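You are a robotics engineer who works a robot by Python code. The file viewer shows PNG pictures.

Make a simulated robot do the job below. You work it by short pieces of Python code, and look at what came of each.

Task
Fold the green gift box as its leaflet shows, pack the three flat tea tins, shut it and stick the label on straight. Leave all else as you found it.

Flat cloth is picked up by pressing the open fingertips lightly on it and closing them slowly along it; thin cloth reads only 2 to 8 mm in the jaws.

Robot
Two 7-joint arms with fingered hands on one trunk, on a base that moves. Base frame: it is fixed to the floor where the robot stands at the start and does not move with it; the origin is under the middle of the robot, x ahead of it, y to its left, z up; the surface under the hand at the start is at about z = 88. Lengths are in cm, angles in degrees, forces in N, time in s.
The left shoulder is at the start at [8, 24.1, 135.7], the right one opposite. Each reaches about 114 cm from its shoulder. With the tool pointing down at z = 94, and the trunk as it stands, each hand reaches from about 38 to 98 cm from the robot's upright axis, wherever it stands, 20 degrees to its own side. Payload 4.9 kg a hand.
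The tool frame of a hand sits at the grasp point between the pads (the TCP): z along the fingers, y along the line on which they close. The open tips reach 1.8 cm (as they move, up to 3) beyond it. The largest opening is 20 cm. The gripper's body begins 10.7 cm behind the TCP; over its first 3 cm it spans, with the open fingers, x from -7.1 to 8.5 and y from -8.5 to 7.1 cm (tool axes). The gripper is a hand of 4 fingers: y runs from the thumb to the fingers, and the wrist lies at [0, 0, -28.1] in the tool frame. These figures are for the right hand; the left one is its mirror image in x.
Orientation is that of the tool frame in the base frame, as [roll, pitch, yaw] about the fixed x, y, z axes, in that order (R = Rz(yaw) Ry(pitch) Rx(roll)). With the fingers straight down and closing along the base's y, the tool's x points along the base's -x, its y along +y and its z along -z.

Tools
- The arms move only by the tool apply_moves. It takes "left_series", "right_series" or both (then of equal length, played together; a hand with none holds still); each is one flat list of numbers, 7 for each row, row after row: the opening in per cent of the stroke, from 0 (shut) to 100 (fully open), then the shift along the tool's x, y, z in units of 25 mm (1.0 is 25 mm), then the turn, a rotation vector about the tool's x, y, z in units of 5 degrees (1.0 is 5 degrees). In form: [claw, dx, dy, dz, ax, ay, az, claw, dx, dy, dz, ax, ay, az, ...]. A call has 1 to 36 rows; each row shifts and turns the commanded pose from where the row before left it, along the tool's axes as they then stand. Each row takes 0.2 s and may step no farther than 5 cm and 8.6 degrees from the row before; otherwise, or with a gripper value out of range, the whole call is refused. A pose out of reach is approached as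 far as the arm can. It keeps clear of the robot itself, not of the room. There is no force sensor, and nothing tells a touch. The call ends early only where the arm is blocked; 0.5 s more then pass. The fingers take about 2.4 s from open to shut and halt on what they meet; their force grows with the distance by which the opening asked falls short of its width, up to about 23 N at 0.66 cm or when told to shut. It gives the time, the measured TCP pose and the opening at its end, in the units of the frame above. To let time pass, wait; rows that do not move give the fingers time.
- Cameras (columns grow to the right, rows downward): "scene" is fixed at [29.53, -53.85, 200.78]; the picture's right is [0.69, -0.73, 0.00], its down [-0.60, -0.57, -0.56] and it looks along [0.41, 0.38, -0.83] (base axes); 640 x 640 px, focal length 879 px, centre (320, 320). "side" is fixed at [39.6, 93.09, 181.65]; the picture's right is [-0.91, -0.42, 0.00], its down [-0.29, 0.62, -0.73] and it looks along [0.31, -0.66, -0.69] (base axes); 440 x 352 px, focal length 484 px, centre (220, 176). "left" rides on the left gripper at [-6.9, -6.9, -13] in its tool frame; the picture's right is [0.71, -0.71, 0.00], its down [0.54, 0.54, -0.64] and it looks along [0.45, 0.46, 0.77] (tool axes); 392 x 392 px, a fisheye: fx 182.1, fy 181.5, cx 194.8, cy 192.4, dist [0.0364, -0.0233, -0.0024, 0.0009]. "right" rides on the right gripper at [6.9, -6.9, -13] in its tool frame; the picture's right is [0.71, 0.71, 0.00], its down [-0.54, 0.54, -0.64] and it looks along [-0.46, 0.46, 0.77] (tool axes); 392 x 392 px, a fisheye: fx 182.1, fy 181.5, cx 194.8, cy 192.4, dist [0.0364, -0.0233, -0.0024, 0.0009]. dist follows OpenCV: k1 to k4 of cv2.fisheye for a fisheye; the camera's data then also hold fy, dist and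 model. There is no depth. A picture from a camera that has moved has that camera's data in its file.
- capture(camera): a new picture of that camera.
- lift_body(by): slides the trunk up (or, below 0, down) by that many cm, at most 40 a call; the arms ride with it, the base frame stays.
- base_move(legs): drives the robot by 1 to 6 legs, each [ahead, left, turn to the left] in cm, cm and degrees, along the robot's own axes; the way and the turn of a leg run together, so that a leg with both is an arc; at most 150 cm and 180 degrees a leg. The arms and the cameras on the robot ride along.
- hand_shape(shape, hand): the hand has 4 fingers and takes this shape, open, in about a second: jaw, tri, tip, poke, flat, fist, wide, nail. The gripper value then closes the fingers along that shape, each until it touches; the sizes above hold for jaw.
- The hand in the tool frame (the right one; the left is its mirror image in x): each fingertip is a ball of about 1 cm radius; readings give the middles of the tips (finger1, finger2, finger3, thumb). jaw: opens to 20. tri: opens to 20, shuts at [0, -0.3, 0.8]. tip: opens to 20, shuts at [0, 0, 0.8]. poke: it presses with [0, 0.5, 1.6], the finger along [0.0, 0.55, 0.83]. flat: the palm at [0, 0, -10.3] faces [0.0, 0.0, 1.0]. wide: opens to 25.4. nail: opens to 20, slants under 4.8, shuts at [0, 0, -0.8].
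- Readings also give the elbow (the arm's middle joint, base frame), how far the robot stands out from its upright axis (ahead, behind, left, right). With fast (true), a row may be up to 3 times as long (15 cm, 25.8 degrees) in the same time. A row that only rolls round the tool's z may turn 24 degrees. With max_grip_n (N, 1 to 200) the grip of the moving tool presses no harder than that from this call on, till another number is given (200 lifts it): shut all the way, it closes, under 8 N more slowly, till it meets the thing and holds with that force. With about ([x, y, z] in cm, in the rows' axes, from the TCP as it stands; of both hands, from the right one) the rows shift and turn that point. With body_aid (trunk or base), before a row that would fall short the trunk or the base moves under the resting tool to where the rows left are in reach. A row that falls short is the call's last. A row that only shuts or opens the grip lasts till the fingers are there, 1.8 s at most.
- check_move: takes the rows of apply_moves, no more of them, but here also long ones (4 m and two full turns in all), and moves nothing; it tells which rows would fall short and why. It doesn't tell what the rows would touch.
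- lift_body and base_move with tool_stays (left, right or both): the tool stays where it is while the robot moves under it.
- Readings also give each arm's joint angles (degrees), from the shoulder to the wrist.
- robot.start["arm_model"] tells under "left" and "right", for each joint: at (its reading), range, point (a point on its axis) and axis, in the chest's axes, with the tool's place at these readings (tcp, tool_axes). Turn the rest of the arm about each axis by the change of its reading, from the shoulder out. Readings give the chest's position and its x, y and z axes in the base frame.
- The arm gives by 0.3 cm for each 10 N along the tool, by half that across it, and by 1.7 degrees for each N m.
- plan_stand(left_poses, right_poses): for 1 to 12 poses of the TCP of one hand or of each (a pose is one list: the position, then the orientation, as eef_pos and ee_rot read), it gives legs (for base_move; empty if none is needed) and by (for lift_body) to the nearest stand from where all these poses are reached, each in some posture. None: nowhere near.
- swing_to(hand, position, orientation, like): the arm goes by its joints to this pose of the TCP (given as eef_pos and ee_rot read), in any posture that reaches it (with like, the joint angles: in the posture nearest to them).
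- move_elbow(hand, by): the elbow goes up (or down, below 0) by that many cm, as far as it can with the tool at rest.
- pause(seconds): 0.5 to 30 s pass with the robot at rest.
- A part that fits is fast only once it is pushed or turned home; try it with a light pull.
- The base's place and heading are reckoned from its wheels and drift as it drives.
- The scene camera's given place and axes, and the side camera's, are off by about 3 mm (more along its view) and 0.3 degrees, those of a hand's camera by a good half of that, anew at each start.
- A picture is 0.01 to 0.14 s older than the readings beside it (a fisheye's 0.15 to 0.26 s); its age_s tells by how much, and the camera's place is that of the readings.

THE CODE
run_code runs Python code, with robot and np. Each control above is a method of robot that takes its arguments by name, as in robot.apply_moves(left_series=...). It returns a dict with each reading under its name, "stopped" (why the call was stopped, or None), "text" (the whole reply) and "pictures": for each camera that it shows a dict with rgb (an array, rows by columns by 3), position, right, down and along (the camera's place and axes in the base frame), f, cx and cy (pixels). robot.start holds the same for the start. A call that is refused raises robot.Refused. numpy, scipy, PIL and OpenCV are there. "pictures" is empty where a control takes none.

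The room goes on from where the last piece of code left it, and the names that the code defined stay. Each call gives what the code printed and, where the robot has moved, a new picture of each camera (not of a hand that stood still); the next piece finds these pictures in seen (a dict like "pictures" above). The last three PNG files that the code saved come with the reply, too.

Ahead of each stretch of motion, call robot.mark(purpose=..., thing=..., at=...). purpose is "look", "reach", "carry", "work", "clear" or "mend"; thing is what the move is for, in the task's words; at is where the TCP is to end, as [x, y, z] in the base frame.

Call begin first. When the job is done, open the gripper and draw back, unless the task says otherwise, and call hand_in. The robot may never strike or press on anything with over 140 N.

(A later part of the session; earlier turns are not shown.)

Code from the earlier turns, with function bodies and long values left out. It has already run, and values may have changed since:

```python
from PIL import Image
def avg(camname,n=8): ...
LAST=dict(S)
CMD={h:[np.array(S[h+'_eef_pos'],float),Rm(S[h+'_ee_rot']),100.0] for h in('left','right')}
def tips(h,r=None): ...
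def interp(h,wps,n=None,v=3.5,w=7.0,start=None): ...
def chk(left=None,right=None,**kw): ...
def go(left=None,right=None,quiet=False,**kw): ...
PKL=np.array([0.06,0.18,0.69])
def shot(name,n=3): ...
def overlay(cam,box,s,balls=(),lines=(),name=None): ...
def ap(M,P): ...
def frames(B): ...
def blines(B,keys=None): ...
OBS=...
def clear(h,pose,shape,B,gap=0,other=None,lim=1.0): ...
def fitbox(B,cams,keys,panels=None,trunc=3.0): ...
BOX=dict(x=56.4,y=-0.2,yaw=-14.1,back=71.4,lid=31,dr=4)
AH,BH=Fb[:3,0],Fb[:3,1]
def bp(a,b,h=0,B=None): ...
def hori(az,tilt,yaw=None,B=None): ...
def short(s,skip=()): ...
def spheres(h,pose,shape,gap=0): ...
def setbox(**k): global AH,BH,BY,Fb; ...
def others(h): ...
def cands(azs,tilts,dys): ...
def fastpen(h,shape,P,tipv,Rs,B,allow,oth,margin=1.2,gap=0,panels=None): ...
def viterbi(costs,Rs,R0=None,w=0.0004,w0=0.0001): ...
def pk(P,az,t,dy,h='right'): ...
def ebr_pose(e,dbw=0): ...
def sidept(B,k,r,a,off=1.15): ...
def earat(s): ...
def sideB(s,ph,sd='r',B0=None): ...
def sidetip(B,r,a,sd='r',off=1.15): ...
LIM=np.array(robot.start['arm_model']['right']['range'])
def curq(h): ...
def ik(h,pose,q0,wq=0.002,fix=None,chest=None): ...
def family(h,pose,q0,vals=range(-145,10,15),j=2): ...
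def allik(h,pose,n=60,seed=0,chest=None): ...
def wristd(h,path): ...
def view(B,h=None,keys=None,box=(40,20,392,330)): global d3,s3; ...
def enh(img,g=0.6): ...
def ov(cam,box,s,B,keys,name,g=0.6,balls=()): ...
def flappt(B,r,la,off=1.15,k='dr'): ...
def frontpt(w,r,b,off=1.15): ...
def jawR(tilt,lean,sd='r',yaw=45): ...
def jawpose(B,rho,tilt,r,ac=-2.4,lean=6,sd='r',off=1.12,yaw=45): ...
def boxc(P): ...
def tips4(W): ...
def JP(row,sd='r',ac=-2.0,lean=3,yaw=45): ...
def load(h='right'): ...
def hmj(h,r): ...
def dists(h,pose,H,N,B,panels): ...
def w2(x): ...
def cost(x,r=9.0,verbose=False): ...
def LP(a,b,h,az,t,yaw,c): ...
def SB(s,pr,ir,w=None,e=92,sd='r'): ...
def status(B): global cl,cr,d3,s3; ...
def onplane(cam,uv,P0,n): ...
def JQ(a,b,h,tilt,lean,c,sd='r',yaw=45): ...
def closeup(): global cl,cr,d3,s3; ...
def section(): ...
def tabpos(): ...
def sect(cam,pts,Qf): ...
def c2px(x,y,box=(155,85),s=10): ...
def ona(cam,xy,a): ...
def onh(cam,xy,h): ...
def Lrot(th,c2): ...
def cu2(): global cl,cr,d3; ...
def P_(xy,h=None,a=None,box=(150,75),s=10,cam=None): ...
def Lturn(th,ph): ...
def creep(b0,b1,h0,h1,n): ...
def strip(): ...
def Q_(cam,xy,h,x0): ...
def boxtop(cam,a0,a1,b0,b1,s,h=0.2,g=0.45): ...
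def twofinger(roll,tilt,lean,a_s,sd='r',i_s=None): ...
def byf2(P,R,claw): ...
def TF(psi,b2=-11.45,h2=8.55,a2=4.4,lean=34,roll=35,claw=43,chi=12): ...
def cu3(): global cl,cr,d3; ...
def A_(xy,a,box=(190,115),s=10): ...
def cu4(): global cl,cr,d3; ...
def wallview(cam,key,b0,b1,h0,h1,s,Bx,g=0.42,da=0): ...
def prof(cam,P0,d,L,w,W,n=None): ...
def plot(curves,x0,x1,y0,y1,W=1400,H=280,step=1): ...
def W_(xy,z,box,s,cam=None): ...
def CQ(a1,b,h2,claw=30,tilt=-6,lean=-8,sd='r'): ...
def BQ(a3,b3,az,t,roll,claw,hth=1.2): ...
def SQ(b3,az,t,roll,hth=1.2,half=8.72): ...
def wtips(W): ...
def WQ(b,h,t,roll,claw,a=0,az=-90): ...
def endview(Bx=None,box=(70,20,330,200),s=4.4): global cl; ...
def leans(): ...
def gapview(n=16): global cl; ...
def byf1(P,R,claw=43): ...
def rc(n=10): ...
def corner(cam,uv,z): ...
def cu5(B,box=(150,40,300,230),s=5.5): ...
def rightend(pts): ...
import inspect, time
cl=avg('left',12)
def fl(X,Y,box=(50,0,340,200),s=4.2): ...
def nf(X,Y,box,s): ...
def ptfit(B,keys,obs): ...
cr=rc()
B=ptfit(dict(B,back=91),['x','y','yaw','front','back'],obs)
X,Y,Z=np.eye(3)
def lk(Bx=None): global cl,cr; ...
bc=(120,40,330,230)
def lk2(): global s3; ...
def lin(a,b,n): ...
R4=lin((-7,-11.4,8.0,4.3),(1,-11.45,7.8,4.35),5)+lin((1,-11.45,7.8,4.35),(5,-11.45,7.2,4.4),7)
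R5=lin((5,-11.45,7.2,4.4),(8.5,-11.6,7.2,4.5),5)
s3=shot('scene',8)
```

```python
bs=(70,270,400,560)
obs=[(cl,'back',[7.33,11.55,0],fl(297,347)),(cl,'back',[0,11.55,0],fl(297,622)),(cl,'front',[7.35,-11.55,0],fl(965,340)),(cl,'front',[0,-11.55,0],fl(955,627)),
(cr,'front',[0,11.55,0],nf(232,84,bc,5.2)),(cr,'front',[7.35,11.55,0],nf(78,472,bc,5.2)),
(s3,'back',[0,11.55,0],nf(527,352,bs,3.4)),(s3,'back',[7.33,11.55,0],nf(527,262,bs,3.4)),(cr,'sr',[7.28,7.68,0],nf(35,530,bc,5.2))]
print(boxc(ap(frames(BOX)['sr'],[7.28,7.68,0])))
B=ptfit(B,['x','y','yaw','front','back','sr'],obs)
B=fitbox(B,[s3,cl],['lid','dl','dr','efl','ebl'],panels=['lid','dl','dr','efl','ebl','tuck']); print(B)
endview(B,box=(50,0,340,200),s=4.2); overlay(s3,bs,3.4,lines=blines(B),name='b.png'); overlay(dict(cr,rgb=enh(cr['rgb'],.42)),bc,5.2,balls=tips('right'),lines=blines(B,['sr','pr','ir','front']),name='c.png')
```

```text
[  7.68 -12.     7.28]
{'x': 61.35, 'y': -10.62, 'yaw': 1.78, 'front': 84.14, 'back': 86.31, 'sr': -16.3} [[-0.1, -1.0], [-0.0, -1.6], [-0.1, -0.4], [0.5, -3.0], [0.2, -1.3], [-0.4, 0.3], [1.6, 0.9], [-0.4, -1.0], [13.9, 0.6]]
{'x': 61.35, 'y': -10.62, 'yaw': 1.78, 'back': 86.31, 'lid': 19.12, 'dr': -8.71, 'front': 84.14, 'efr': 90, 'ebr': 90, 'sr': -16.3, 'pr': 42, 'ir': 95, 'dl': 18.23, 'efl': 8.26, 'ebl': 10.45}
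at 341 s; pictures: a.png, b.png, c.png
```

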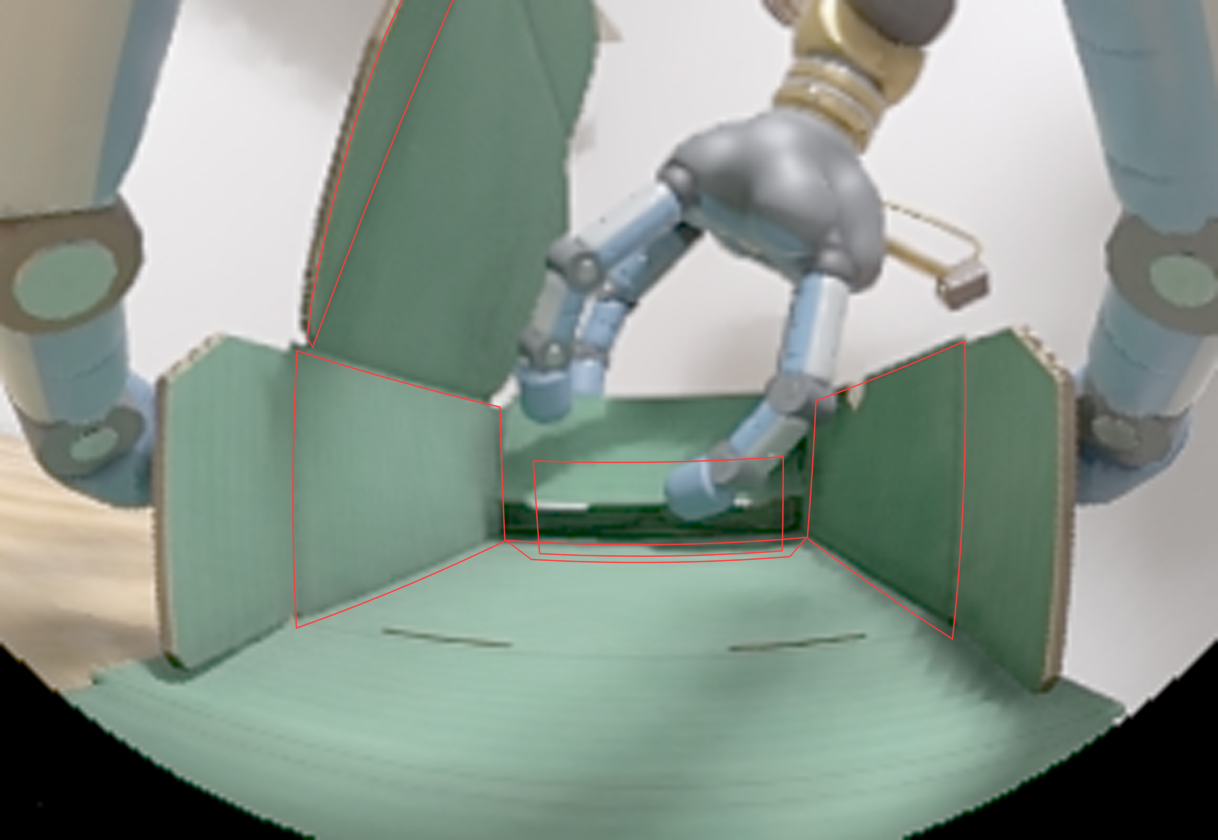

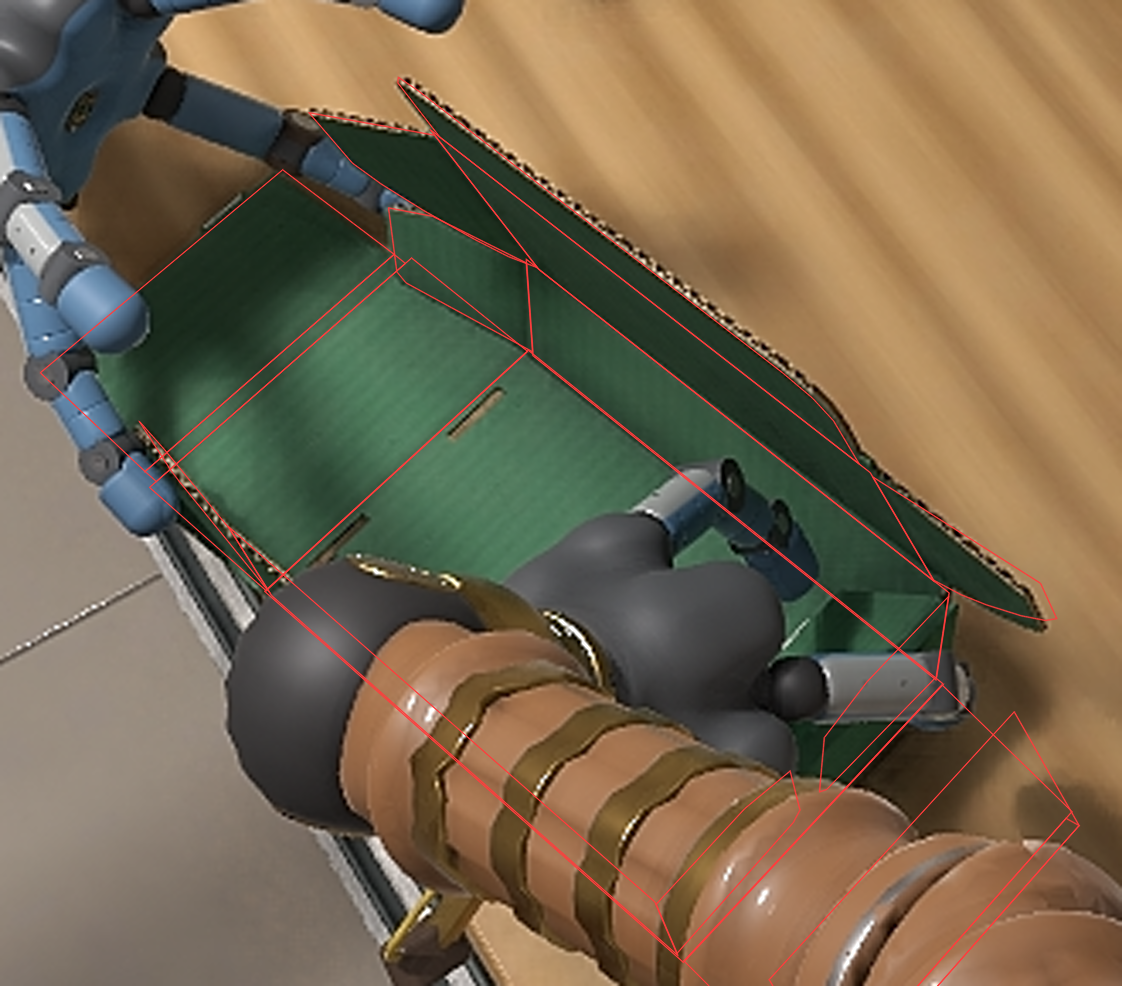

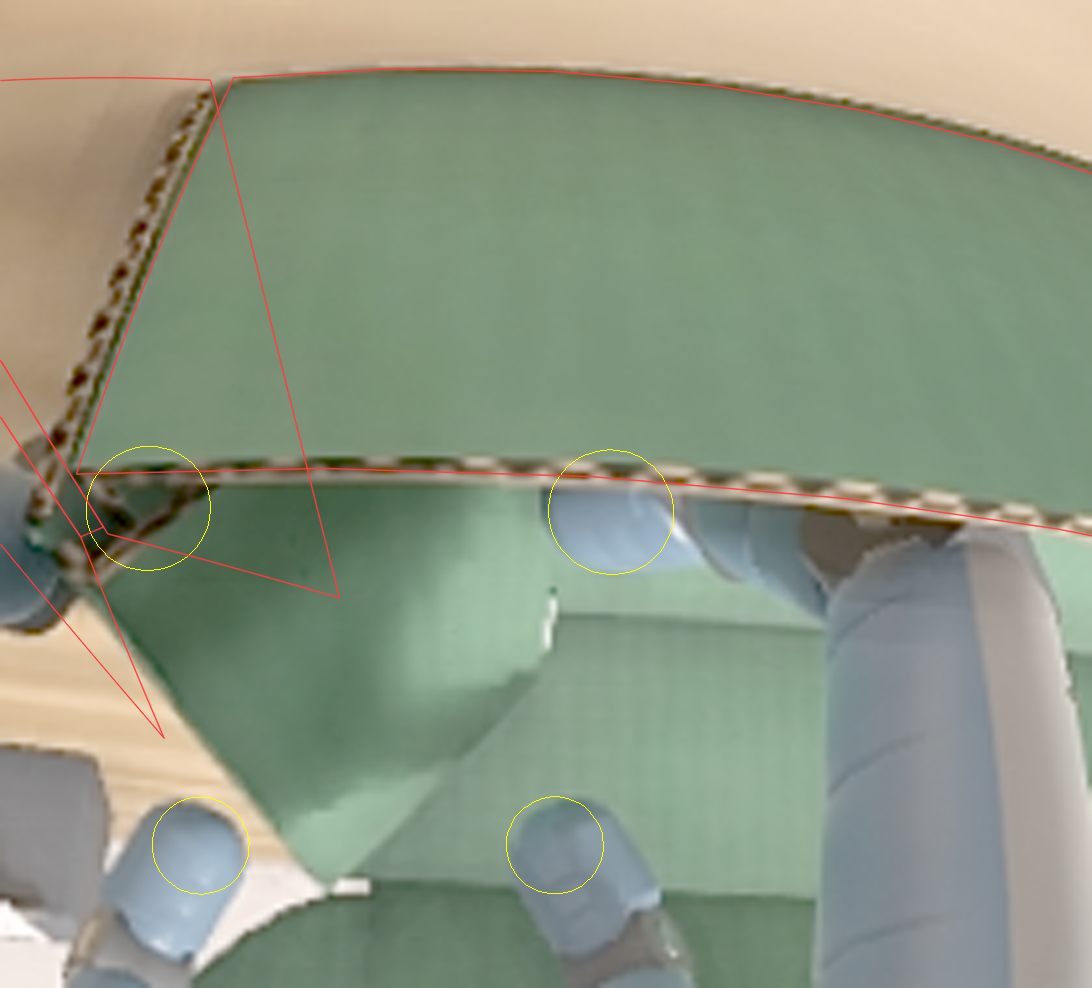

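```python
B.update(sr=87,dr=0,yaw=2.0); setbox(x=61.35,y=-10.62,yaw=2.0)
def VQ(b,h,a=-2.0,tau=30,claw=3.5,lean=0,sd='r',yaw=45):
    R=jawR(tau,lean,sd,yaw); T4=tips4([np.zeros(3),R,claw]); i=np.argsort(T4@BH*(1 if sd=='r' else -1))[2:]
    return [bp(a,b,h)-T4[i].mean(0),R,claw]
Bh=dict(B,sr=90,pr=80,ir=100)
for a in(-1,-2,-3,-4):
  for lean in(0,10):
    W=VQ(-11.1,8.5,a,lean=lean); print(a,lean,boxc(tips4(W)).round(2).tolist(),clear('right',W,'jaw',Bh,gap=0.7,lim=0.8))
WV=VQ(-11.1,8.5,-2.5)
oth=[spheres('right',WV,'jaw',0.7)]
C,Rs=cands(range(-130,-39,10),range(25,76,5),range(-180,180,15))
best=[]
for shape,tipv in(('jaw',(0,0,0.9)),('poke',PKL)):
  for a in(-3,-1.5,0,1.5,3):
    for h in(2.2,3.2,4.2):
        bb=-9.6 if shape=='jaw' else -10.1
        c=fastpen('left',shape,bp(a,bb,h),tipv,Rs,Bh,[('f1_tip','ir'),('f2_tip','ir'),('f3_tip','ir'),('th_tip','ir')],oth,margin=1.0,panels=['base','front','back','lid','tuck','dr','dl','ir','pr'])
        i=c.argmin(); print(shape,a,h,C[i],round(c[i],2))
```

```text
-1 0 [[-1.95, -11.1, 8.4], [-0.05, -11.1, 8.4], [-0.05, -12.75, 7.45], [-1.95, -12.75, 7.45]] f1_tip/efr:0.6 th_tip/efr:0.3 f2/dr:0.7 body/dr:-0.9 f1_tip/sr:0.2 f2_tip/sr:0.2 f3_tip/sr:-0.2 th_tip/sr:-0.2 f1_tip/pr:-0.1 f2_tip/pr:-0.1 f3_tip/pr:-0.2 th_tip/pr:-0.2 f1_tip/ir:-0.1 f2_tip/ir:-0.1 f3_tip/ir:0.5 th_tip/ir:0.5
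-1 10 [[-1.94, -11.1, 8.23], [-0.06, -11.1, 8.57], [0.11, -12.75, 7.63], [-1.77, -12.75, 7.29]] f1_tip/efr:0.5 th_tip/efr:0.3 f1_tip/sr:0.1 f2_tip/sr:0.4 f3_tip/sr:-0.2 th_tip/sr:-0.2 f1_tip/pr:-0.3 f2_tip/pr:0.1 f3_tip/pr:-0.2 th_tip/pr:-0.2 f1_tip/ir:-0.3 f2_tip/ir:0.1 f3_tip/ir:0.5 th_tip/ir:0.5
-2 0 [[-2.95, -11.1, 8.4], [-1.05, -11.1, 8.4], [-1.05, -12.75, 7.45], [-2.95, -12.75, 7.45]] f1_tip/efr:0.3 f3_tip/efr:0.5 th_tip/efr:0.2 body/dr:-0.2 f1_tip/sr:0.2 f2_tip/sr:0.2 f3_tip/sr:-0.2 th_tip/sr:-0.2 f1_tip/pr:-0.1 f2_tip/pr:-0.1 f3_tip/pr:-0.2 th_tip/pr:-0.2 f1_tip/ir:-0.1 f2_tip/ir:-0.1 f3_tip/ir:0.5 th_tip/ir:0.5
-2 10 [[-2.94, -11.1, 8.23], [-1.06, -11.1, 8.57], [-0.89, -12.75, 7.63], [-2.77, -12.75, 7.29]] f1_tip/efr:0.1 f3_tip/efr:0.7 th_tip/efr:0.1 f1_tip/sr:0.1 f2_tip/sr:0.4 f3_tip/sr:-0.2 th_tip/sr:-0.2 f1_tip/pr:-0.3 f2_tip/pr:0.1 f3_tip/pr:-0.2 th_tip/pr:-0.2 f1_tip/ir:-0.3 f2_tip/ir:0.1 f3_tip/ir:0.5 th_tip/ir:0.5
-3 0 [[-3.95, -11.1, 8.4], [-2.05, -11.1, 8.4], [-2.05, -12.75, 7.45], [-3.95, -12.75, 7.45]] f1_tip/efr:0.1 f2_tip/efr:0.6 f3_tip/efr:0.3 th_tip/efr:0.1 body/dr:0.7 f1_tip/sr:0.2 f2_tip/sr:0.2 f3_tip/sr:-0.2 th_tip/sr:-0.2 f1_tip/pr:-0.1 f2_tip/pr:-0.1 f3_tip/pr:-0.2 th_tip/pr:-0.2 f1_tip/ir:-0.1 f2_tip/ir:-0.1 f3_tip/ir:0.5 th_tip/ir:0.5
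-3 10 [[-3.94, -11.1, 8.23], [-2.06, -11.1, 8.57], [-1.89, -12.75, 7.63], [-3.77, -12.75, 7.29]] f1_tip/efr:-0.0 f2_tip/efr:0.7 f3_tip/efr:0.4 th_tip/efr:0.1 f1_tip/sr:0.1 f2_tip/sr:0.4 f3_tip/sr:-0.2 th_tip/sr:-0.2 f1_tip/pr:-0.3 f2_tip/pr:0.1 f3_tip/pr:-0.2 th_tip/pr:-0.2 f1_tip/ir:-0.3 f2_tip/ir:0.1 f3_tip/ir:0.5 th_tip/ir:0.5
-4 0 [[-4.95, -11.1, 8.4], [-3.05, -11.1, 8.4], [-3.05, -12.75, 7.45], [-4.95, -12.75, 7.45]] f1_tip/efr:0.2 f2_tip/efr:0.2 f3_tip/efr:0.2 th_tip/efr:0.1 f1_tip/sr:0.2 f2_tip/sr:0.2 f3_tip/sr:-0.2 th_tip/sr:-0.2 f1_tip/pr:-0.1 f2_tip/pr:-0.1 f3_tip/pr:-0.2 th_tip/pr:-0.2 f1_tip/ir:-0.1 f2_tip/ir:-0.1 f3_tip/ir:0.5 th_tip/ir:0.5
-4 10 [[-4.94, -11.1, 8.23], [-3.06, -11.1, 8.57], [-2.89, -12.75, 7.63], [-4.77, -12.75, 7.29]] f1_tip/efr:0.0 f2_tip/efr:0.4 f3_tip/efr:0.2 th_tip/efr:0.1 f1_tip/sr:0.1 f2_tip/sr:0.4 f3_tip/sr:-0.2 th_tip/sr:-0.2 f1_tip/pr:-0.3 f2_tip/pr:0.1 f3_tip/pr:-0.2 th_tip/pr:-0.2 f1_tip/ir:-0.3 f2_tip/ir:0.1 f3_tip/ir:0.5 th_tip/ir:0.5
jaw -3 2.2 (-90, 45, 135) 8.52
jaw -3 3.2 (-90, 50, 30) 8.14
jaw -3 4.2 (-90, 55, 30) 10.11
jaw -1.5 2.2 (-90, 50, 45) 5.15
jaw -1.5 3.2 (-90, 55, 135) 5.95
jaw -1.5 4.2 (-90, 65, 45) 8.73
jaw 0 2.2 (-80, 50, -60) 4.07
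jaw 0 3.2 (-80, 55, -60) 4.44
jaw 0 4.2 (-80, 55, 105) 7.03
jaw 1.5 2.2 (-80, 60, 120) 3.65
jaw 1.5 3.2 (-80, 65, 120) 1.7
jaw 1.5 4.2 (-80, 70, 90) 1.94
jaw 3 2.2 (-70, 55, -75) 3.01
jaw 3 3.2 (-70, 60, -90) 1.73
jaw 3 4.2 (-70, 60, 75) 1.55
poke -3 2.2 (-80, 40, 150) 27.71
poke -3 3.2 (-90, 50, 45) 17.38
poke -3 4.2 (-90, 55, 45) 12.7
poke -1.5 2.2 (-90, 55, 30) 21.63
poke -1.5 3.2 (-90, 60, 30) 13.42
poke -1.5 4.2 (-90, 65, 30) 9.25
poke 0 2.2 (-80, 55, 30) 17.54
poke 0 3.2 (-80, 45, 120) 13.55
poke 0 4.2 (-80, 55, 120) 11.11
poke 1.5 2.2 (-70, 45, 120) 29.32
poke 1.5 3.2 (-70, 50, 120) 19.41
poke 1.5 4.2 (-70, 55, 120) 16.12
poke 3 2.2 (-70, 60, 15) 46.75
poke 3 3.2 (-70, 55, 135) 37.36
poke 3 4.2 (-60, 50, 105) 28.48
at 341 s; pictures: none, as the robot has not moved
```

```python
def PQ(a,b,h,az=-82,t=58,dy=45,hand='left',claw=0):
    R=hori(az,t,az+dy); T4=tips4([np.zeros(3),R,claw]); s=1 if hand=='left' else -1; i=np.argsort(s*T4@BH)[:2]
    return [bp(a,b,h)-T4[i].mean(0),R,claw]
WV=VQ(-11.1,8.5,-3.0)
for a,h,az,t,dy in((1.5,3.4,-82,58,45),(1.5,3.4,-82,62,45),(2.5,3.4,-76,60,45),(1.0,3.0,-85,55,45),(0.5,3.0,-85,52,45),(1.5,3.6,-82,62,135),(2,3.4,-78,60,75),(2,3.4,-78,60,60)):
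    W=PQ(a,-10.1,h,az,t,dy); print((a,h,az,t,dy),short(clear('left',W,'jaw',Bh,gap=0,lim=1.0,other=('right',WV,'jaw',0.7)),['_tip/ir','_tip/ebr','_tip/efr']))
    q,e=ik('left',W,curq('left')); print('   ',q.round(0),round(e,2),boxc(tips4(W)).round(1).tolist())
q,e=ik('right',WV,curq('right')); print(q.round(0),e,LIM.T)
```

```text
(1.5, 3.4, -82, 58, 45) f3_tip/base:1.0 th_tip/base:1.0 body/front:1.0 body/lid:-0.4 wrist/dl:0.0 f1_tip/sr:0.6 f2_tip/sr:0.8 f1/OTHER:-0.1
    [  24.   20.  -60.   88. -119.   57.  172.] 0.01 [[2.1, -9.3, 2.1], [2.2, -10.0, 3.3], [0.8, -10.2, 3.3], [0.7, -9.5, 2.1]]
(1.5, 3.4, -82, 62, 45) f3_tip/base:0.9 th_tip/base:0.9 body/front:0.7 body/back:1.0 body/lid:-0.1 wrist/dl:0.3 f1_tip/sr:0.6 f2_tip/sr:0.8 f1/OTHER:0.2
    [  30.   23.  -70.   87. -111.   51.  169.] 0.0 [[2.1, -9.3, 2.1], [2.2, -10.0, 3.3], [0.8, -10.2, 3.3], [0.7, -9.5, 2.1]]
(2.5, 3.4, -76, 60, 45) f3_tip/base:1.0 th_tip/base:1.0 body/front:0.6 body/lid:0.0 f1_tip/sr:0.5 f2_tip/sr:0.8 f1/OTHER:-0.1
    [  15.   13.  -46.   90. -126.   57.  172.] 0.01 [[3.0, -9.2, 2.1], [3.2, -9.9, 3.3], [1.8, -10.3, 3.3], [1.6, -9.6, 2.1]]
(1.0, 3.0, -85, 55, 45) f3_tip/base:0.6 th_tip/base:0.6 body/lid:-0.7 wrist/dl:-0.8 f1_tip/sr:0.6 f2_tip/sr:0.7 f3_tip/table:0.8 th_tip/table:0.8 f1/OTHER:-0.1
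    [  22.   21.  -59.   88. -120.   61.  172.] 0.01 [[1.6, -9.2, 1.7], [1.7, -10.0, 2.9], [0.3, -10.2, 2.9], [0.2, -9.4, 1.7]]
(0.5, 3.0, -85, 52, 45) f3_tip/base:0.7 th_tip/base:0.7 body/lid:-0.4 wrist/lid:0.9 wrist/dl:-0.2 f1_tip/sr:0.6 f2_tip/sr:0.7 f3_tip/table:0.9 th_tip/table:0.9 f1/OTHER:-0.4 f1_tip/OTHER:0.9
    [  12.   18.  -44.   89. -127.   68.  172.] 0.01 [[1.1, -9.2, 1.8], [1.2, -10.0, 2.9], [-0.2, -10.2, 2.9], [-0.3, -9.3, 1.8]]
(1.5, 3.6, -82, 62, 135) body/front:0.7 body/lid:-0.2 wrist/dl:0.2 f1_tip/sr:0.8 th_tip/sr:0.6 th/OTHER:0.1 th_tip/OTHER:1.0
    [  35.   36.  -90.   87. -101.   36.  -95.] 0.01 [[0.7, -9.5, 2.3], [2.1, -9.3, 2.3], [2.2, -10.0, 3.5], [0.8, -10.2, 3.5]]
(2, 3.4, -78, 60, 75) body/back:0.9 f2/lid:0.4 body/lid:-0.6 wrist/dl:0.7 f1_tip/sr:0.4 th_tip/sr:0.9 f1/OTHER:0.6
    [  24.   69. -121.   89.    3.   -1.  139.] 0.0 [[2.7, -9.3, 2.2], [3.5, -9.7, 3.2], [2.4, -10.3, 3.8], [1.6, -9.9, 2.8]]
(2, 3.4, -78, 60, 60) f3_tip/base:0.8 body/front:0.4 body/lid:0.3 f1_tip/sr:0.4 f2_tip/sr:0.9 f1/OTHER:-0.2
    [  24.   68. -122.   90.   -3.   -2.  130.] 0.0 [[2.1, -9.3, 2.0], [2.6, -9.9, 3.1], [1.4, -10.3, 3.5], [0.9, -9.7, 2.3]]
[  68.   74. -109.  106.   95.  -59.  -13.] 0.0036095499551065465 [[-107.  -66. -147.    2. -164. -115. -172.]
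 [ 107.  124.  147.  147.  164.  115.  172.]]
at 341 s; pictures: none, as the robot has not moved
```

```python
out=[]
for av,lean in((-2,5),(-3,0),(-1,10),(-4.5,0),(0,15)):
    WV=VQ(-11.1,8.5,av,lean=lean); oth=[spheres('right',WV,'jaw',0.7)]
    for a in(-1,0,1,2,3):
      for h in(2.6,3.2):
        for az in(-88,-82,-76,-70):
          for t in(48,52,56):
            for dy in(-90,-75,-60,-45,-30):
                W=PQ(a,-10.1,h,az,t,dy)
                c=fastpen('left','jaw',W[0],(0,0,0),[W[1]],Bh,[('f1_tip','ir'),('f2_tip','ir'),('f3_tip','ir'),('th_tip','ir'),('f1_tip','base'),('f2_tip','base'),('f3_tip','base'),('th_tip','base')],oth,margin=0.8,panels=['base','front','back','lid','dl','ebl','efl'])[0] if (a*7+az+t+dy)%1==0 else 99
                out.append((c,av,lean,a,h,az,t,dy))
    if time.time()<0: break
out.sort()
for o in out[:12]:
    c,av,lean,a,h,az,t,dy=o; WV=VQ(-11.1,8.5,av,lean=lean); W=PQ(a,-10.1,h,az,t,dy)
    print(np.round(o,2).tolist(),short(clear('left',W,'jaw',Bh,gap=0,lim=0.8,other=('right',WV,'jaw',0.7)),['_tip/ir','_tip/ebr','_tip/efr','_tip/sr','_tip/table']))
```

```text
[0.41, -4.5, 0.0, 2.0, 3.2, -70.0, 52.0, -90.0] f1_tip/base:0.8 body/front:0.4 body/lid:0.4 f2/OTHER:0.7
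[0.52, -4.5, 0.0, 1.0, 3.2, -76.0, 52.0, -90.0] f1_tip/base:0.8 body/front:0.5 body/lid:0.4
[0.54, -4.5, 0.0, 0.0, 3.2, -82.0, 56.0, -75.0] f1_tip/base:0.7 body/front:0.2 body/lid:0.5 f2/OTHER:0.8
[0.56, -4.5, 0.0, 0.0, 3.2, -82.0, 56.0, -90.0] f1_tip/base:0.7 body/front:0.3 body/lid:0.5 f3/OTHER:0.8
[0.6, -3.0, 0.0, 2.0, 3.2, -70.0, 52.0, -90.0] f1_tip/base:0.8 body/front:0.4 body/lid:0.4 f2/OTHER:0.6 f3/OTHER:0.7
[0.68, -4.5, 0.0, 0.0, 2.6, -82.0, 52.0, -75.0] f1_tip/base:0.1 th_tip/base:0.7 body/front:0.4 body/lid:0.4
[0.7, -4.5, 0.0, 1.0, 2.6, -76.0, 52.0, -90.0] f1_tip/base:0.2 body/front:0.2 body/lid:0.5
[0.73, -4.5, 0.0, 1.0, 3.2, -70.0, 48.0, -90.0] body/front:0.4 f2/OTHER:0.3
[0.74, -4.5, 0.0, 1.0, 3.2, -76.0, 52.0, -75.0] f1_tip/base:0.7 body/front:0.6 body/lid:0.5 f2/OTHER:0.3
[0.75, -4.5, 0.0, 0.0, 3.2, -82.0, 52.0, -75.0] f1_tip/base:0.7 body/lid:0.2 f2/OTHER:0.5
[0.8, -4.5, 0.0, 0.0, 3.2, -76.0, 48.0, -90.0] body/front:0.4 f2/OTHER:0.5 f3/OTHER:0.3
[0.84, -4.5, 0.0, 2.0, 2.6, -70.0, 48.0, -90.0] f1_tip/base:0.3 body/front:0.6 body/lid:0.2 f2/OTHER:0.6
at 341 s; pictures: none, as the robot has not moved
```

```python
B.update(pr=42,ir=97,front=85)
p,R,c=CMD['right']
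RV=interp('right',[[p-1.0*AH+0.3*BH+3*Z,R,43],[p-3.0*AH+0.0*BH+6.3*Z,R,36],VQ(-11.4,12.5,-3.5,claw=15,tau=22),VQ(-11.45,10.3,-3.5)],n=20)
p,R,c=CMD['left']
def PL(b,h,a=1.0,az=-76,t=52,dy=-90,claw=0): return PQ(a,b,h,az,t,dy,claw=claw)
LV=interp('left',[[p+3.5*BH+3.5*Z,R,88],[bp(-1,19,16),hori(-86,68,-86-62),42],PL(10,13.5,-1,-84,60,-80,4),PL(1,8.5,0,-80,54),PL(-4.2,5.8,0.6)],n=20)
cl_=np.linspace(0,1,20)
print([round(x[2]) for x in LV]); print([round(x[2]) for x in RV])
for i,(Pl,Pr) in enumerate(zip(LV,RV)):
    a_=short(clear('left',Pl,'wide',B,gap=Pl[2]*.254,lim=0.4,other=('right',Pr,'jaw',Pr[2]*.2)),()); b_=short(clear('right',Pr,'jaw',B,gap=Pr[2]*.2,lim=0.4),())
    if a_ or b_: print(i,'L',a_,'| R',b_)
chk(LV,RV)
```

```text
[88, 88, 86, 77, 67, 58, 49, 40, 31, 22, 14, 5, 3, 2, 2, 1, 0, 0, 0, 0]
[43, 43, 41, 38, 35, 34, 32, 30, 29, 27, 25, 24, 22, 20, 19, 17, 15, 11, 6, 4]
0 L f1/efl:0.3 f1_tip/efl:0.1 th_tip/ebl:0.3 | R th/efr:0.3 th/sr:-0.3 th_tip/sr:-0.1 th/pr:-0.1 f1_tip/ir:0.3
1 L  | R th/sr:-0.1 th_tip/sr:-0.3 th/pr:-0.2 th_tip/pr:-0.3 th/ir:-0.0 th_tip/ir:0.2
2 L  | R th_tip/sr:-0.1 th_tip/pr:-0.1 th_tip/ir:0.2
9 L th_tip/dl:0.4 | R 
10 L th/dl:-0.5 | R 
11 L th/dl:-1.0 | R 
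12 L th/dl:-1.1 | R 
13 L th/dl:-1.2 body/dl:-0.7 | R 
14 L th/dl:-0.8 body/dl:-2.3 | R 
15 L body/lid:0.4 th/dl:-0.0 body/dl:-2.4 | R 
16 L body/lid:-0.6 body/dl:-1.6 | R 
17 L body/lid:-0.3 body/dl:-0.7 cam/dl:-0.2 | R 
18 L body/lid:-0.1 body/dl:0.2 cam/dl:0.3 | R 
19 L body/lid:0.0 | R 
every row is in reach
left fingertips at the last pose, as now bent (base frame): [[60.1, -6.6, 84.3], [50.5, -17.2, 93.9], [64.2, -21.1, 103.4], [73.9, -10.5, 93.9]]
right fingertips at the last pose, as now bent (base frame): [[54.4, -19.9, 99.9], [61.7, -19.6, 99.9], [62.0, -26.0, 96.2], [54.6, -26.3, 96.2]]
at 341 s; pictures: scene, side
```

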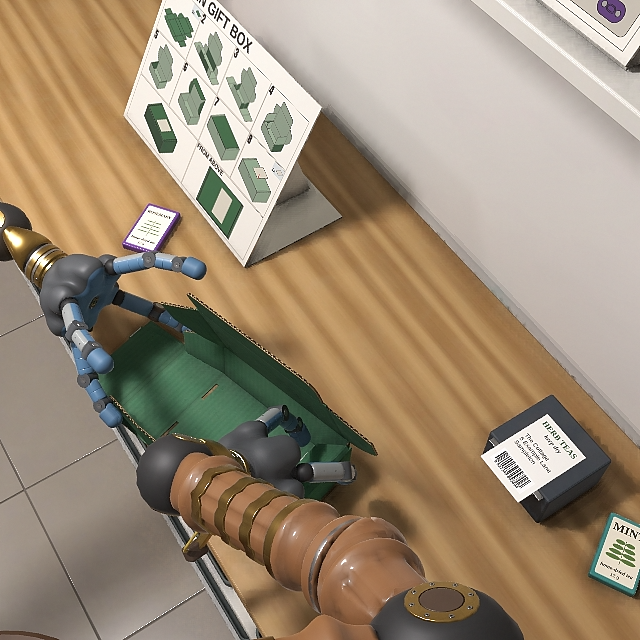

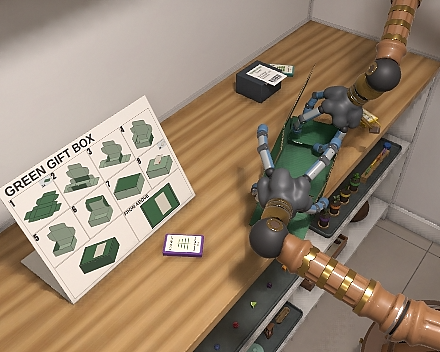

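```python
p,R,c=CMD['right']
RV=interp('right',[[p-0.8*AH-0.5*BH+2.5*Z,R,44],[p-2.6*AH-0.9*BH+6.3*Z,R,38],VQ(-11.4,12.5,-3.5,claw=15,tau=22),VQ(-11.45,10.3,-3.5)],n=20)
p,R,c=CMD['left']
LV=interp('left',[[p+3.5*BH+3.5*Z-0.5*AH,R,88],[bp(-5,19,16),hori(-82,68,-82-62),42],PL(9,13.5,-5,-74,58,-80,4),PL(0.5,9.5,-2.2,-70,52),PL(-4.2,6.0,0,-73)],n=20)
for i,(Pl,Pr) in enumerate(zip(LV,RV)):
    a_=short(clear('left',Pl,'wide',B,gap=Pl[2]*.254,lim=0.4,other=('right',Pr,'jaw',Pr[2]*.2)),()); b_=short(clear('right',Pr,'jaw',B,gap=Pr[2]*.2,lim=0.4),())
    if a_ or b_: print(i,'L',a_,'| R',b_)
r=chk(LV,RV)
```

```text
0 L f1/efl:0.3 f1_tip/efl:0.2 th_tip/ebl:0.2 | R th/sr:0.0 th_tip/sr:0.3 th/pr:0.2 f1_tip/ir:0.0
every row is in reach
left fingertips at the last pose, as now bent (base frame): [[59.1, -6.7, 84.5], [50.1, -17.8, 94.1], [63.9, -20.9, 103.6], [73.0, -9.9, 94.1]]
right fingertips at the last pose, as now bent (base frame): [[54.4, -19.9, 99.9], [61.7, -19.7, 99.9], [61.9, -26.0, 96.2], [54.6, -26.3, 96.2]]
at 341 s; pictures: scene, side
```

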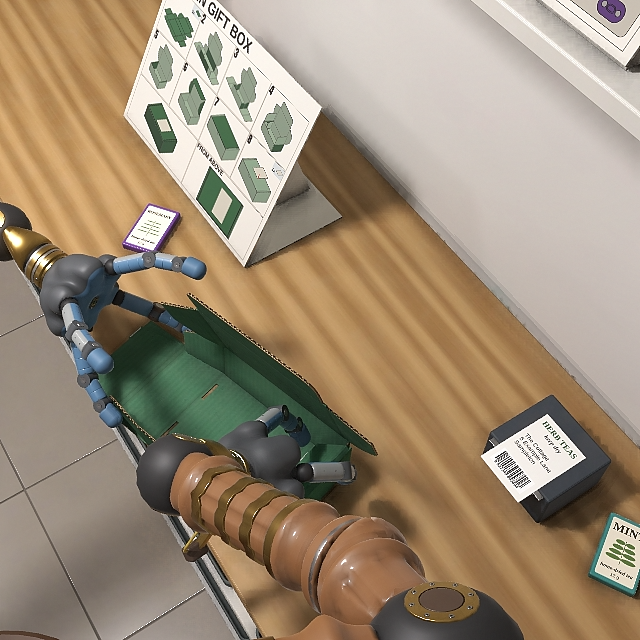

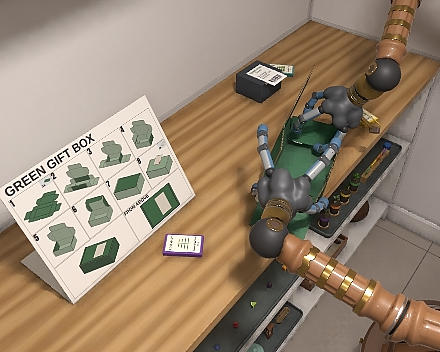

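```python
robot.mark(purpose='mend',thing='right inner side panel',at=RV[-1][0].round(1).tolist())
go(LV,RV)
def lk3(Bx=None,sb=(270,410,370,510)):
    global cr,cl,s3
    cr=rc(); cl=avg('left',8); s3=shot('scene',8); Bx=Bx or B
    print('L',boxc(tips('left')).round(2).tolist()); print('R',boxc(tips('right')).round(2).tolist(),'cmd',boxc(tips4(CMD['right'])).round(2).tolist()[0])
    overlay(dict(cl,rgb=enh(cl['rgb'],.45)),(70,20,330,260),4.2,lines=blines(Bx,['ir','sr','front','back']),name='a.png')
    overlay(dict(cr,rgb=enh(cr['rgb'],.45)),(90,20,330,260),4.4,balls=tips('right'),lines=blines(Bx,['sr','pr','ir','front']),name='c.png')
    overlay(dict(s3,rgb=enh(s3['rgb'],.6)),sb,1000/(sb[2]-sb[0]),balls=tips('right'),lines=blines(Bx,['sr','pr','ir','front','back']),name='b.png')
lk3(sb=(200,380,400,580))
```

```text
t 345.6 stopped None
left wide p [ 62.4  -12.37  94.76] err [0.75 1.36 0.63] rerr [-0.41 -0.34  1.64] gap 7.92 q [46.8, 18.4, -79.2, 104.7, -133.1, 62.2, 55.3] elb [21.14, 32.07, 103.37]
   tips tool [[-1.87, 0.02, 0.89], [-0.02, 2.11, 0.8], [2.12, 0.05, 0.79], [-0.07, -8.25, 0.63]]
   tips base [[62.23, -11.97, 92.73], [60.65, -13.7, 94.25], [63.03, -14.18, 95.96], [70.28, -9.89, 94.35]]
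right jaw p [ 58.13 -24.39  99.03] err [-0.17 -0.95  0.47] rerr [-2.93  0.6  -0.65] gap 7.44 q [60.3, 94.4, -123.1, 109.9, 110.5, -40.1, -14.7] elb [33.35, -60.96, 147.18]
   tips tool [[4.52, 1.56, 0.82], [-0.08, 2.22, -0.15], [-2.94, -1.92, -0.23], [0.07, -4.18, 0.38]]
   tips base [[55.95, -20.24, 100.28], [59.74, -23.07, 99.83], [58.91, -27.54, 97.66], [55.16, -26.87, 97.4]]
L [[0.84, -1.38, 4.63], [-0.81, -3.05, 6.15], [1.55, -3.62, 7.86], [8.95, 0.42, 6.25]]
R [[-5.73, -9.42, 12.18], [-2.05, -12.39, 11.73], [-3.03, -16.82, 9.56], [-6.75, -16.03, 9.3]] cmd [-4.45, -11.45, 10.2]
at 350 s; pictures: scene, right, left, side, a.png, c.png, b.png
```

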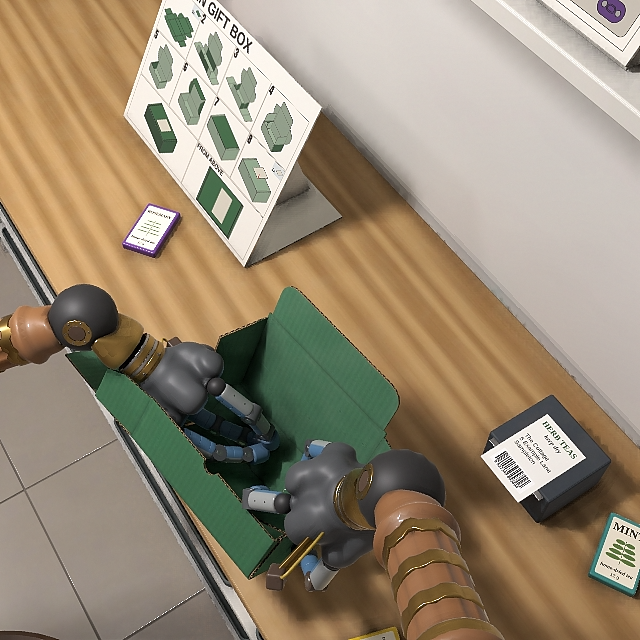

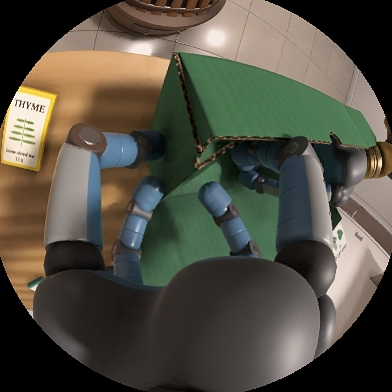

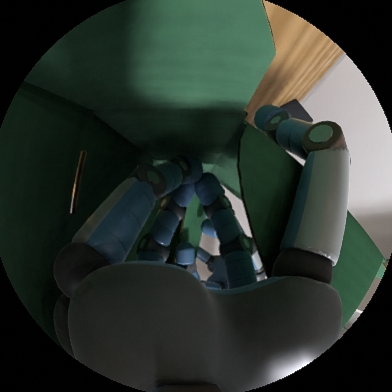

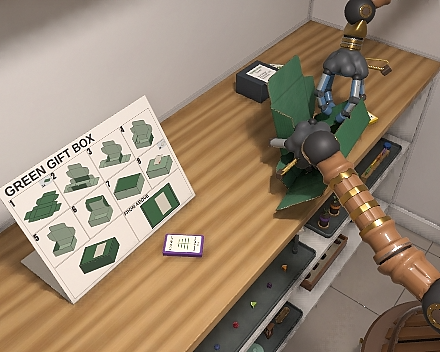

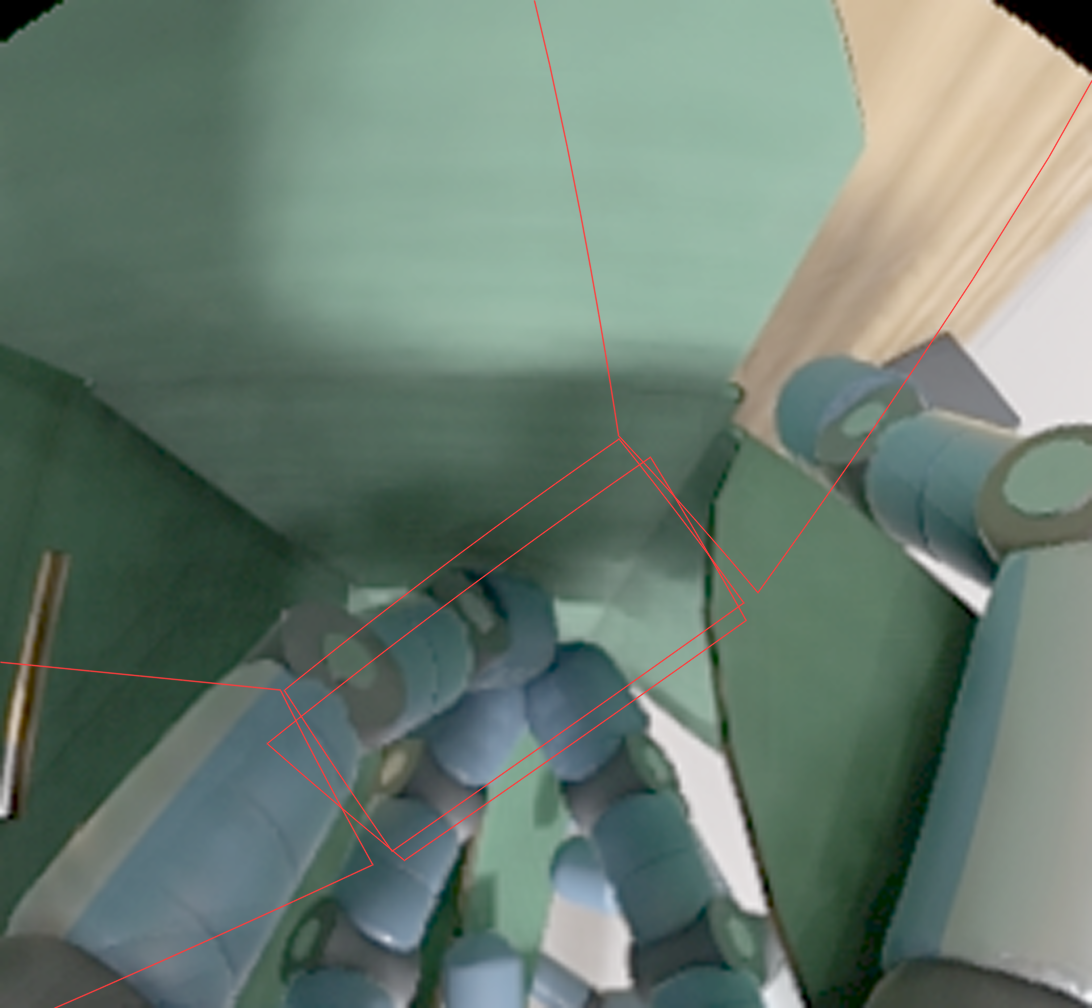

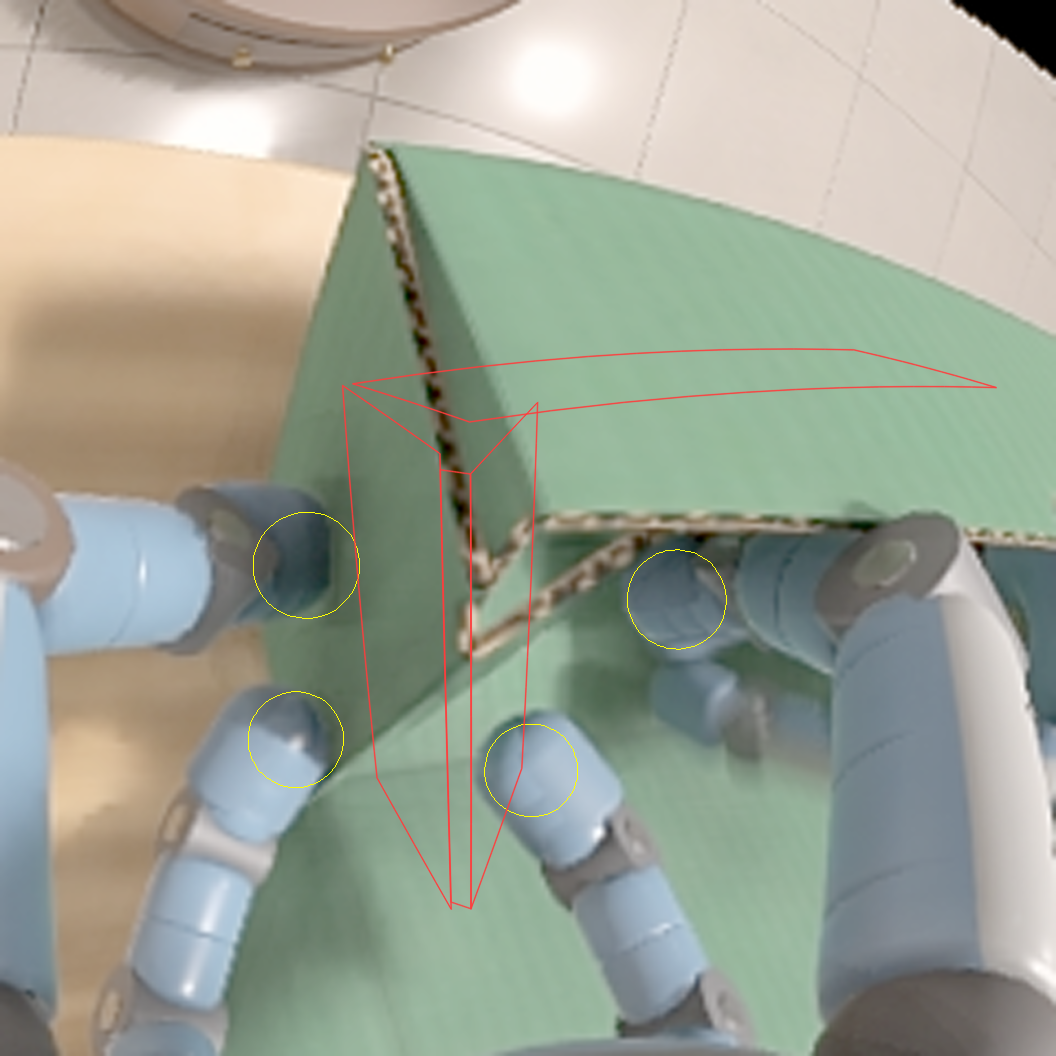

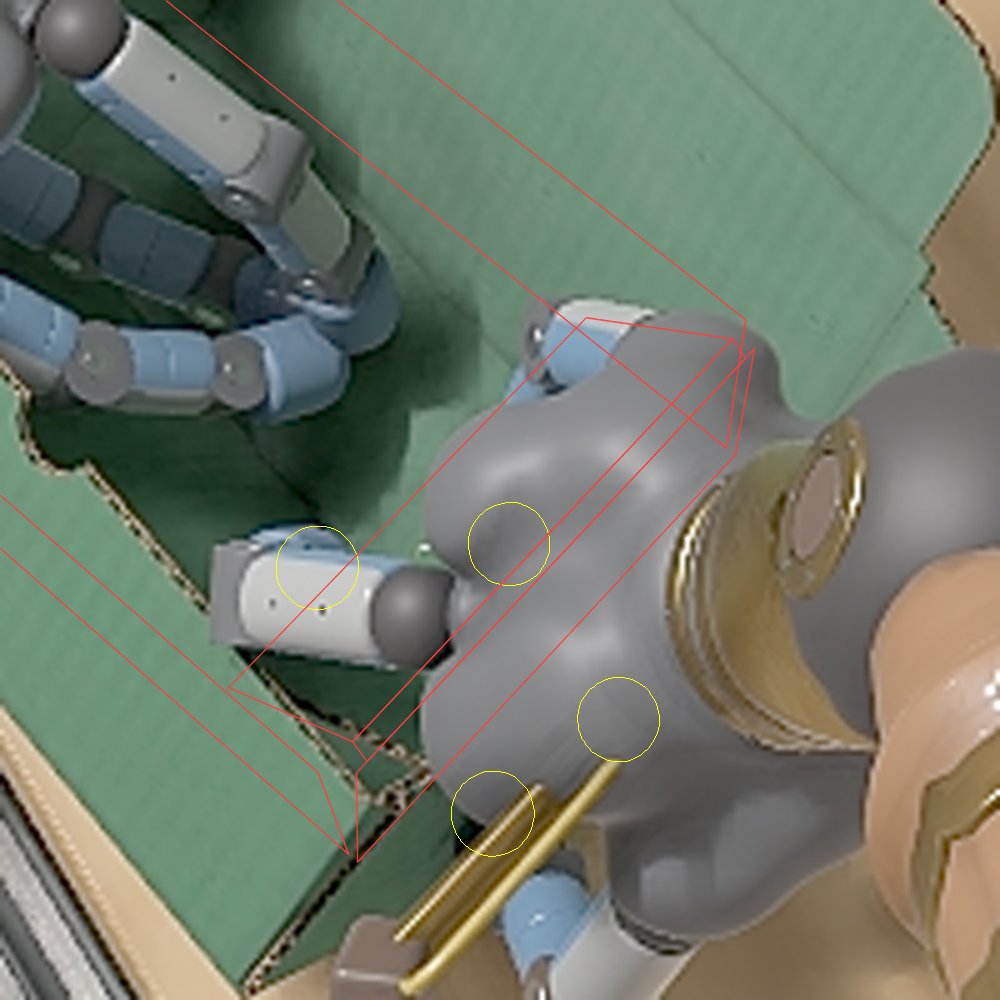

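```python
d3=shot('side',10); s3=shot('scene',10)
overlay(dict(s3,rgb=enh(s3['rgb'],.7)),(40,260,440,620),3.0,balls=tips('left'),name='b.png')
overlay(dict(d3,rgb=enh(d3['rgb'],.7)),(240,30,400,240),5.2,balls=np.vstack([tips('left'),tips('right')]),name='a.png')
im=np.hstack([enh(cl['rgb'],.5),enh(cr['rgb'],.6)]).astype('uint8'); Image.fromarray(im).resize((1700,850),Image.LANCZOS).save('c.png')
print(LAST['text']); import dis
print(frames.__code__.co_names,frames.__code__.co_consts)
```

```text
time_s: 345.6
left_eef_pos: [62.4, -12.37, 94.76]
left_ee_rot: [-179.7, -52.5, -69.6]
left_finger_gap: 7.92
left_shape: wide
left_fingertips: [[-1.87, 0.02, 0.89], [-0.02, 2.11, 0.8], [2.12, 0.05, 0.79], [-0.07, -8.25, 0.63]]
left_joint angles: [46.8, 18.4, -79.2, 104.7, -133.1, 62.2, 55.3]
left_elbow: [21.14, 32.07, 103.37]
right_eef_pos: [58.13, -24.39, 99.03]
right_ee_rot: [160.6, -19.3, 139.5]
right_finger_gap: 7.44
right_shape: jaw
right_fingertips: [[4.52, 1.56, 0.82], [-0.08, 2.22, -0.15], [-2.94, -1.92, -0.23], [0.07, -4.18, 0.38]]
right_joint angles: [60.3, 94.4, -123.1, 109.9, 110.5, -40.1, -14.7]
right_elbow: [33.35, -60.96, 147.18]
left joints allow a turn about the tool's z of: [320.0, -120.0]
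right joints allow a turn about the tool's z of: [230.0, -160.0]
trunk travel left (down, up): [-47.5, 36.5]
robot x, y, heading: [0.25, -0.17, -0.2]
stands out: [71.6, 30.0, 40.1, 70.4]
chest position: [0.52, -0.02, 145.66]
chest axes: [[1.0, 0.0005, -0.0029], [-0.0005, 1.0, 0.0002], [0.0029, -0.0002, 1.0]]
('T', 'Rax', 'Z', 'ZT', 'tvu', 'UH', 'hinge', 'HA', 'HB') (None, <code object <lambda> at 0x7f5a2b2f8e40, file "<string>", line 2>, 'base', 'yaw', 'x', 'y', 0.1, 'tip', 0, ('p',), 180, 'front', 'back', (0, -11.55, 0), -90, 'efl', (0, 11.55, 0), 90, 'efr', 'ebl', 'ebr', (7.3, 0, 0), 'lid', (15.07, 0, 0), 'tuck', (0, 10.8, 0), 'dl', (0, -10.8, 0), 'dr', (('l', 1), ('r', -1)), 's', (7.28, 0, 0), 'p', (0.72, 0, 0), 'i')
at 355 s; pictures: b.png, a.png, c.png
```

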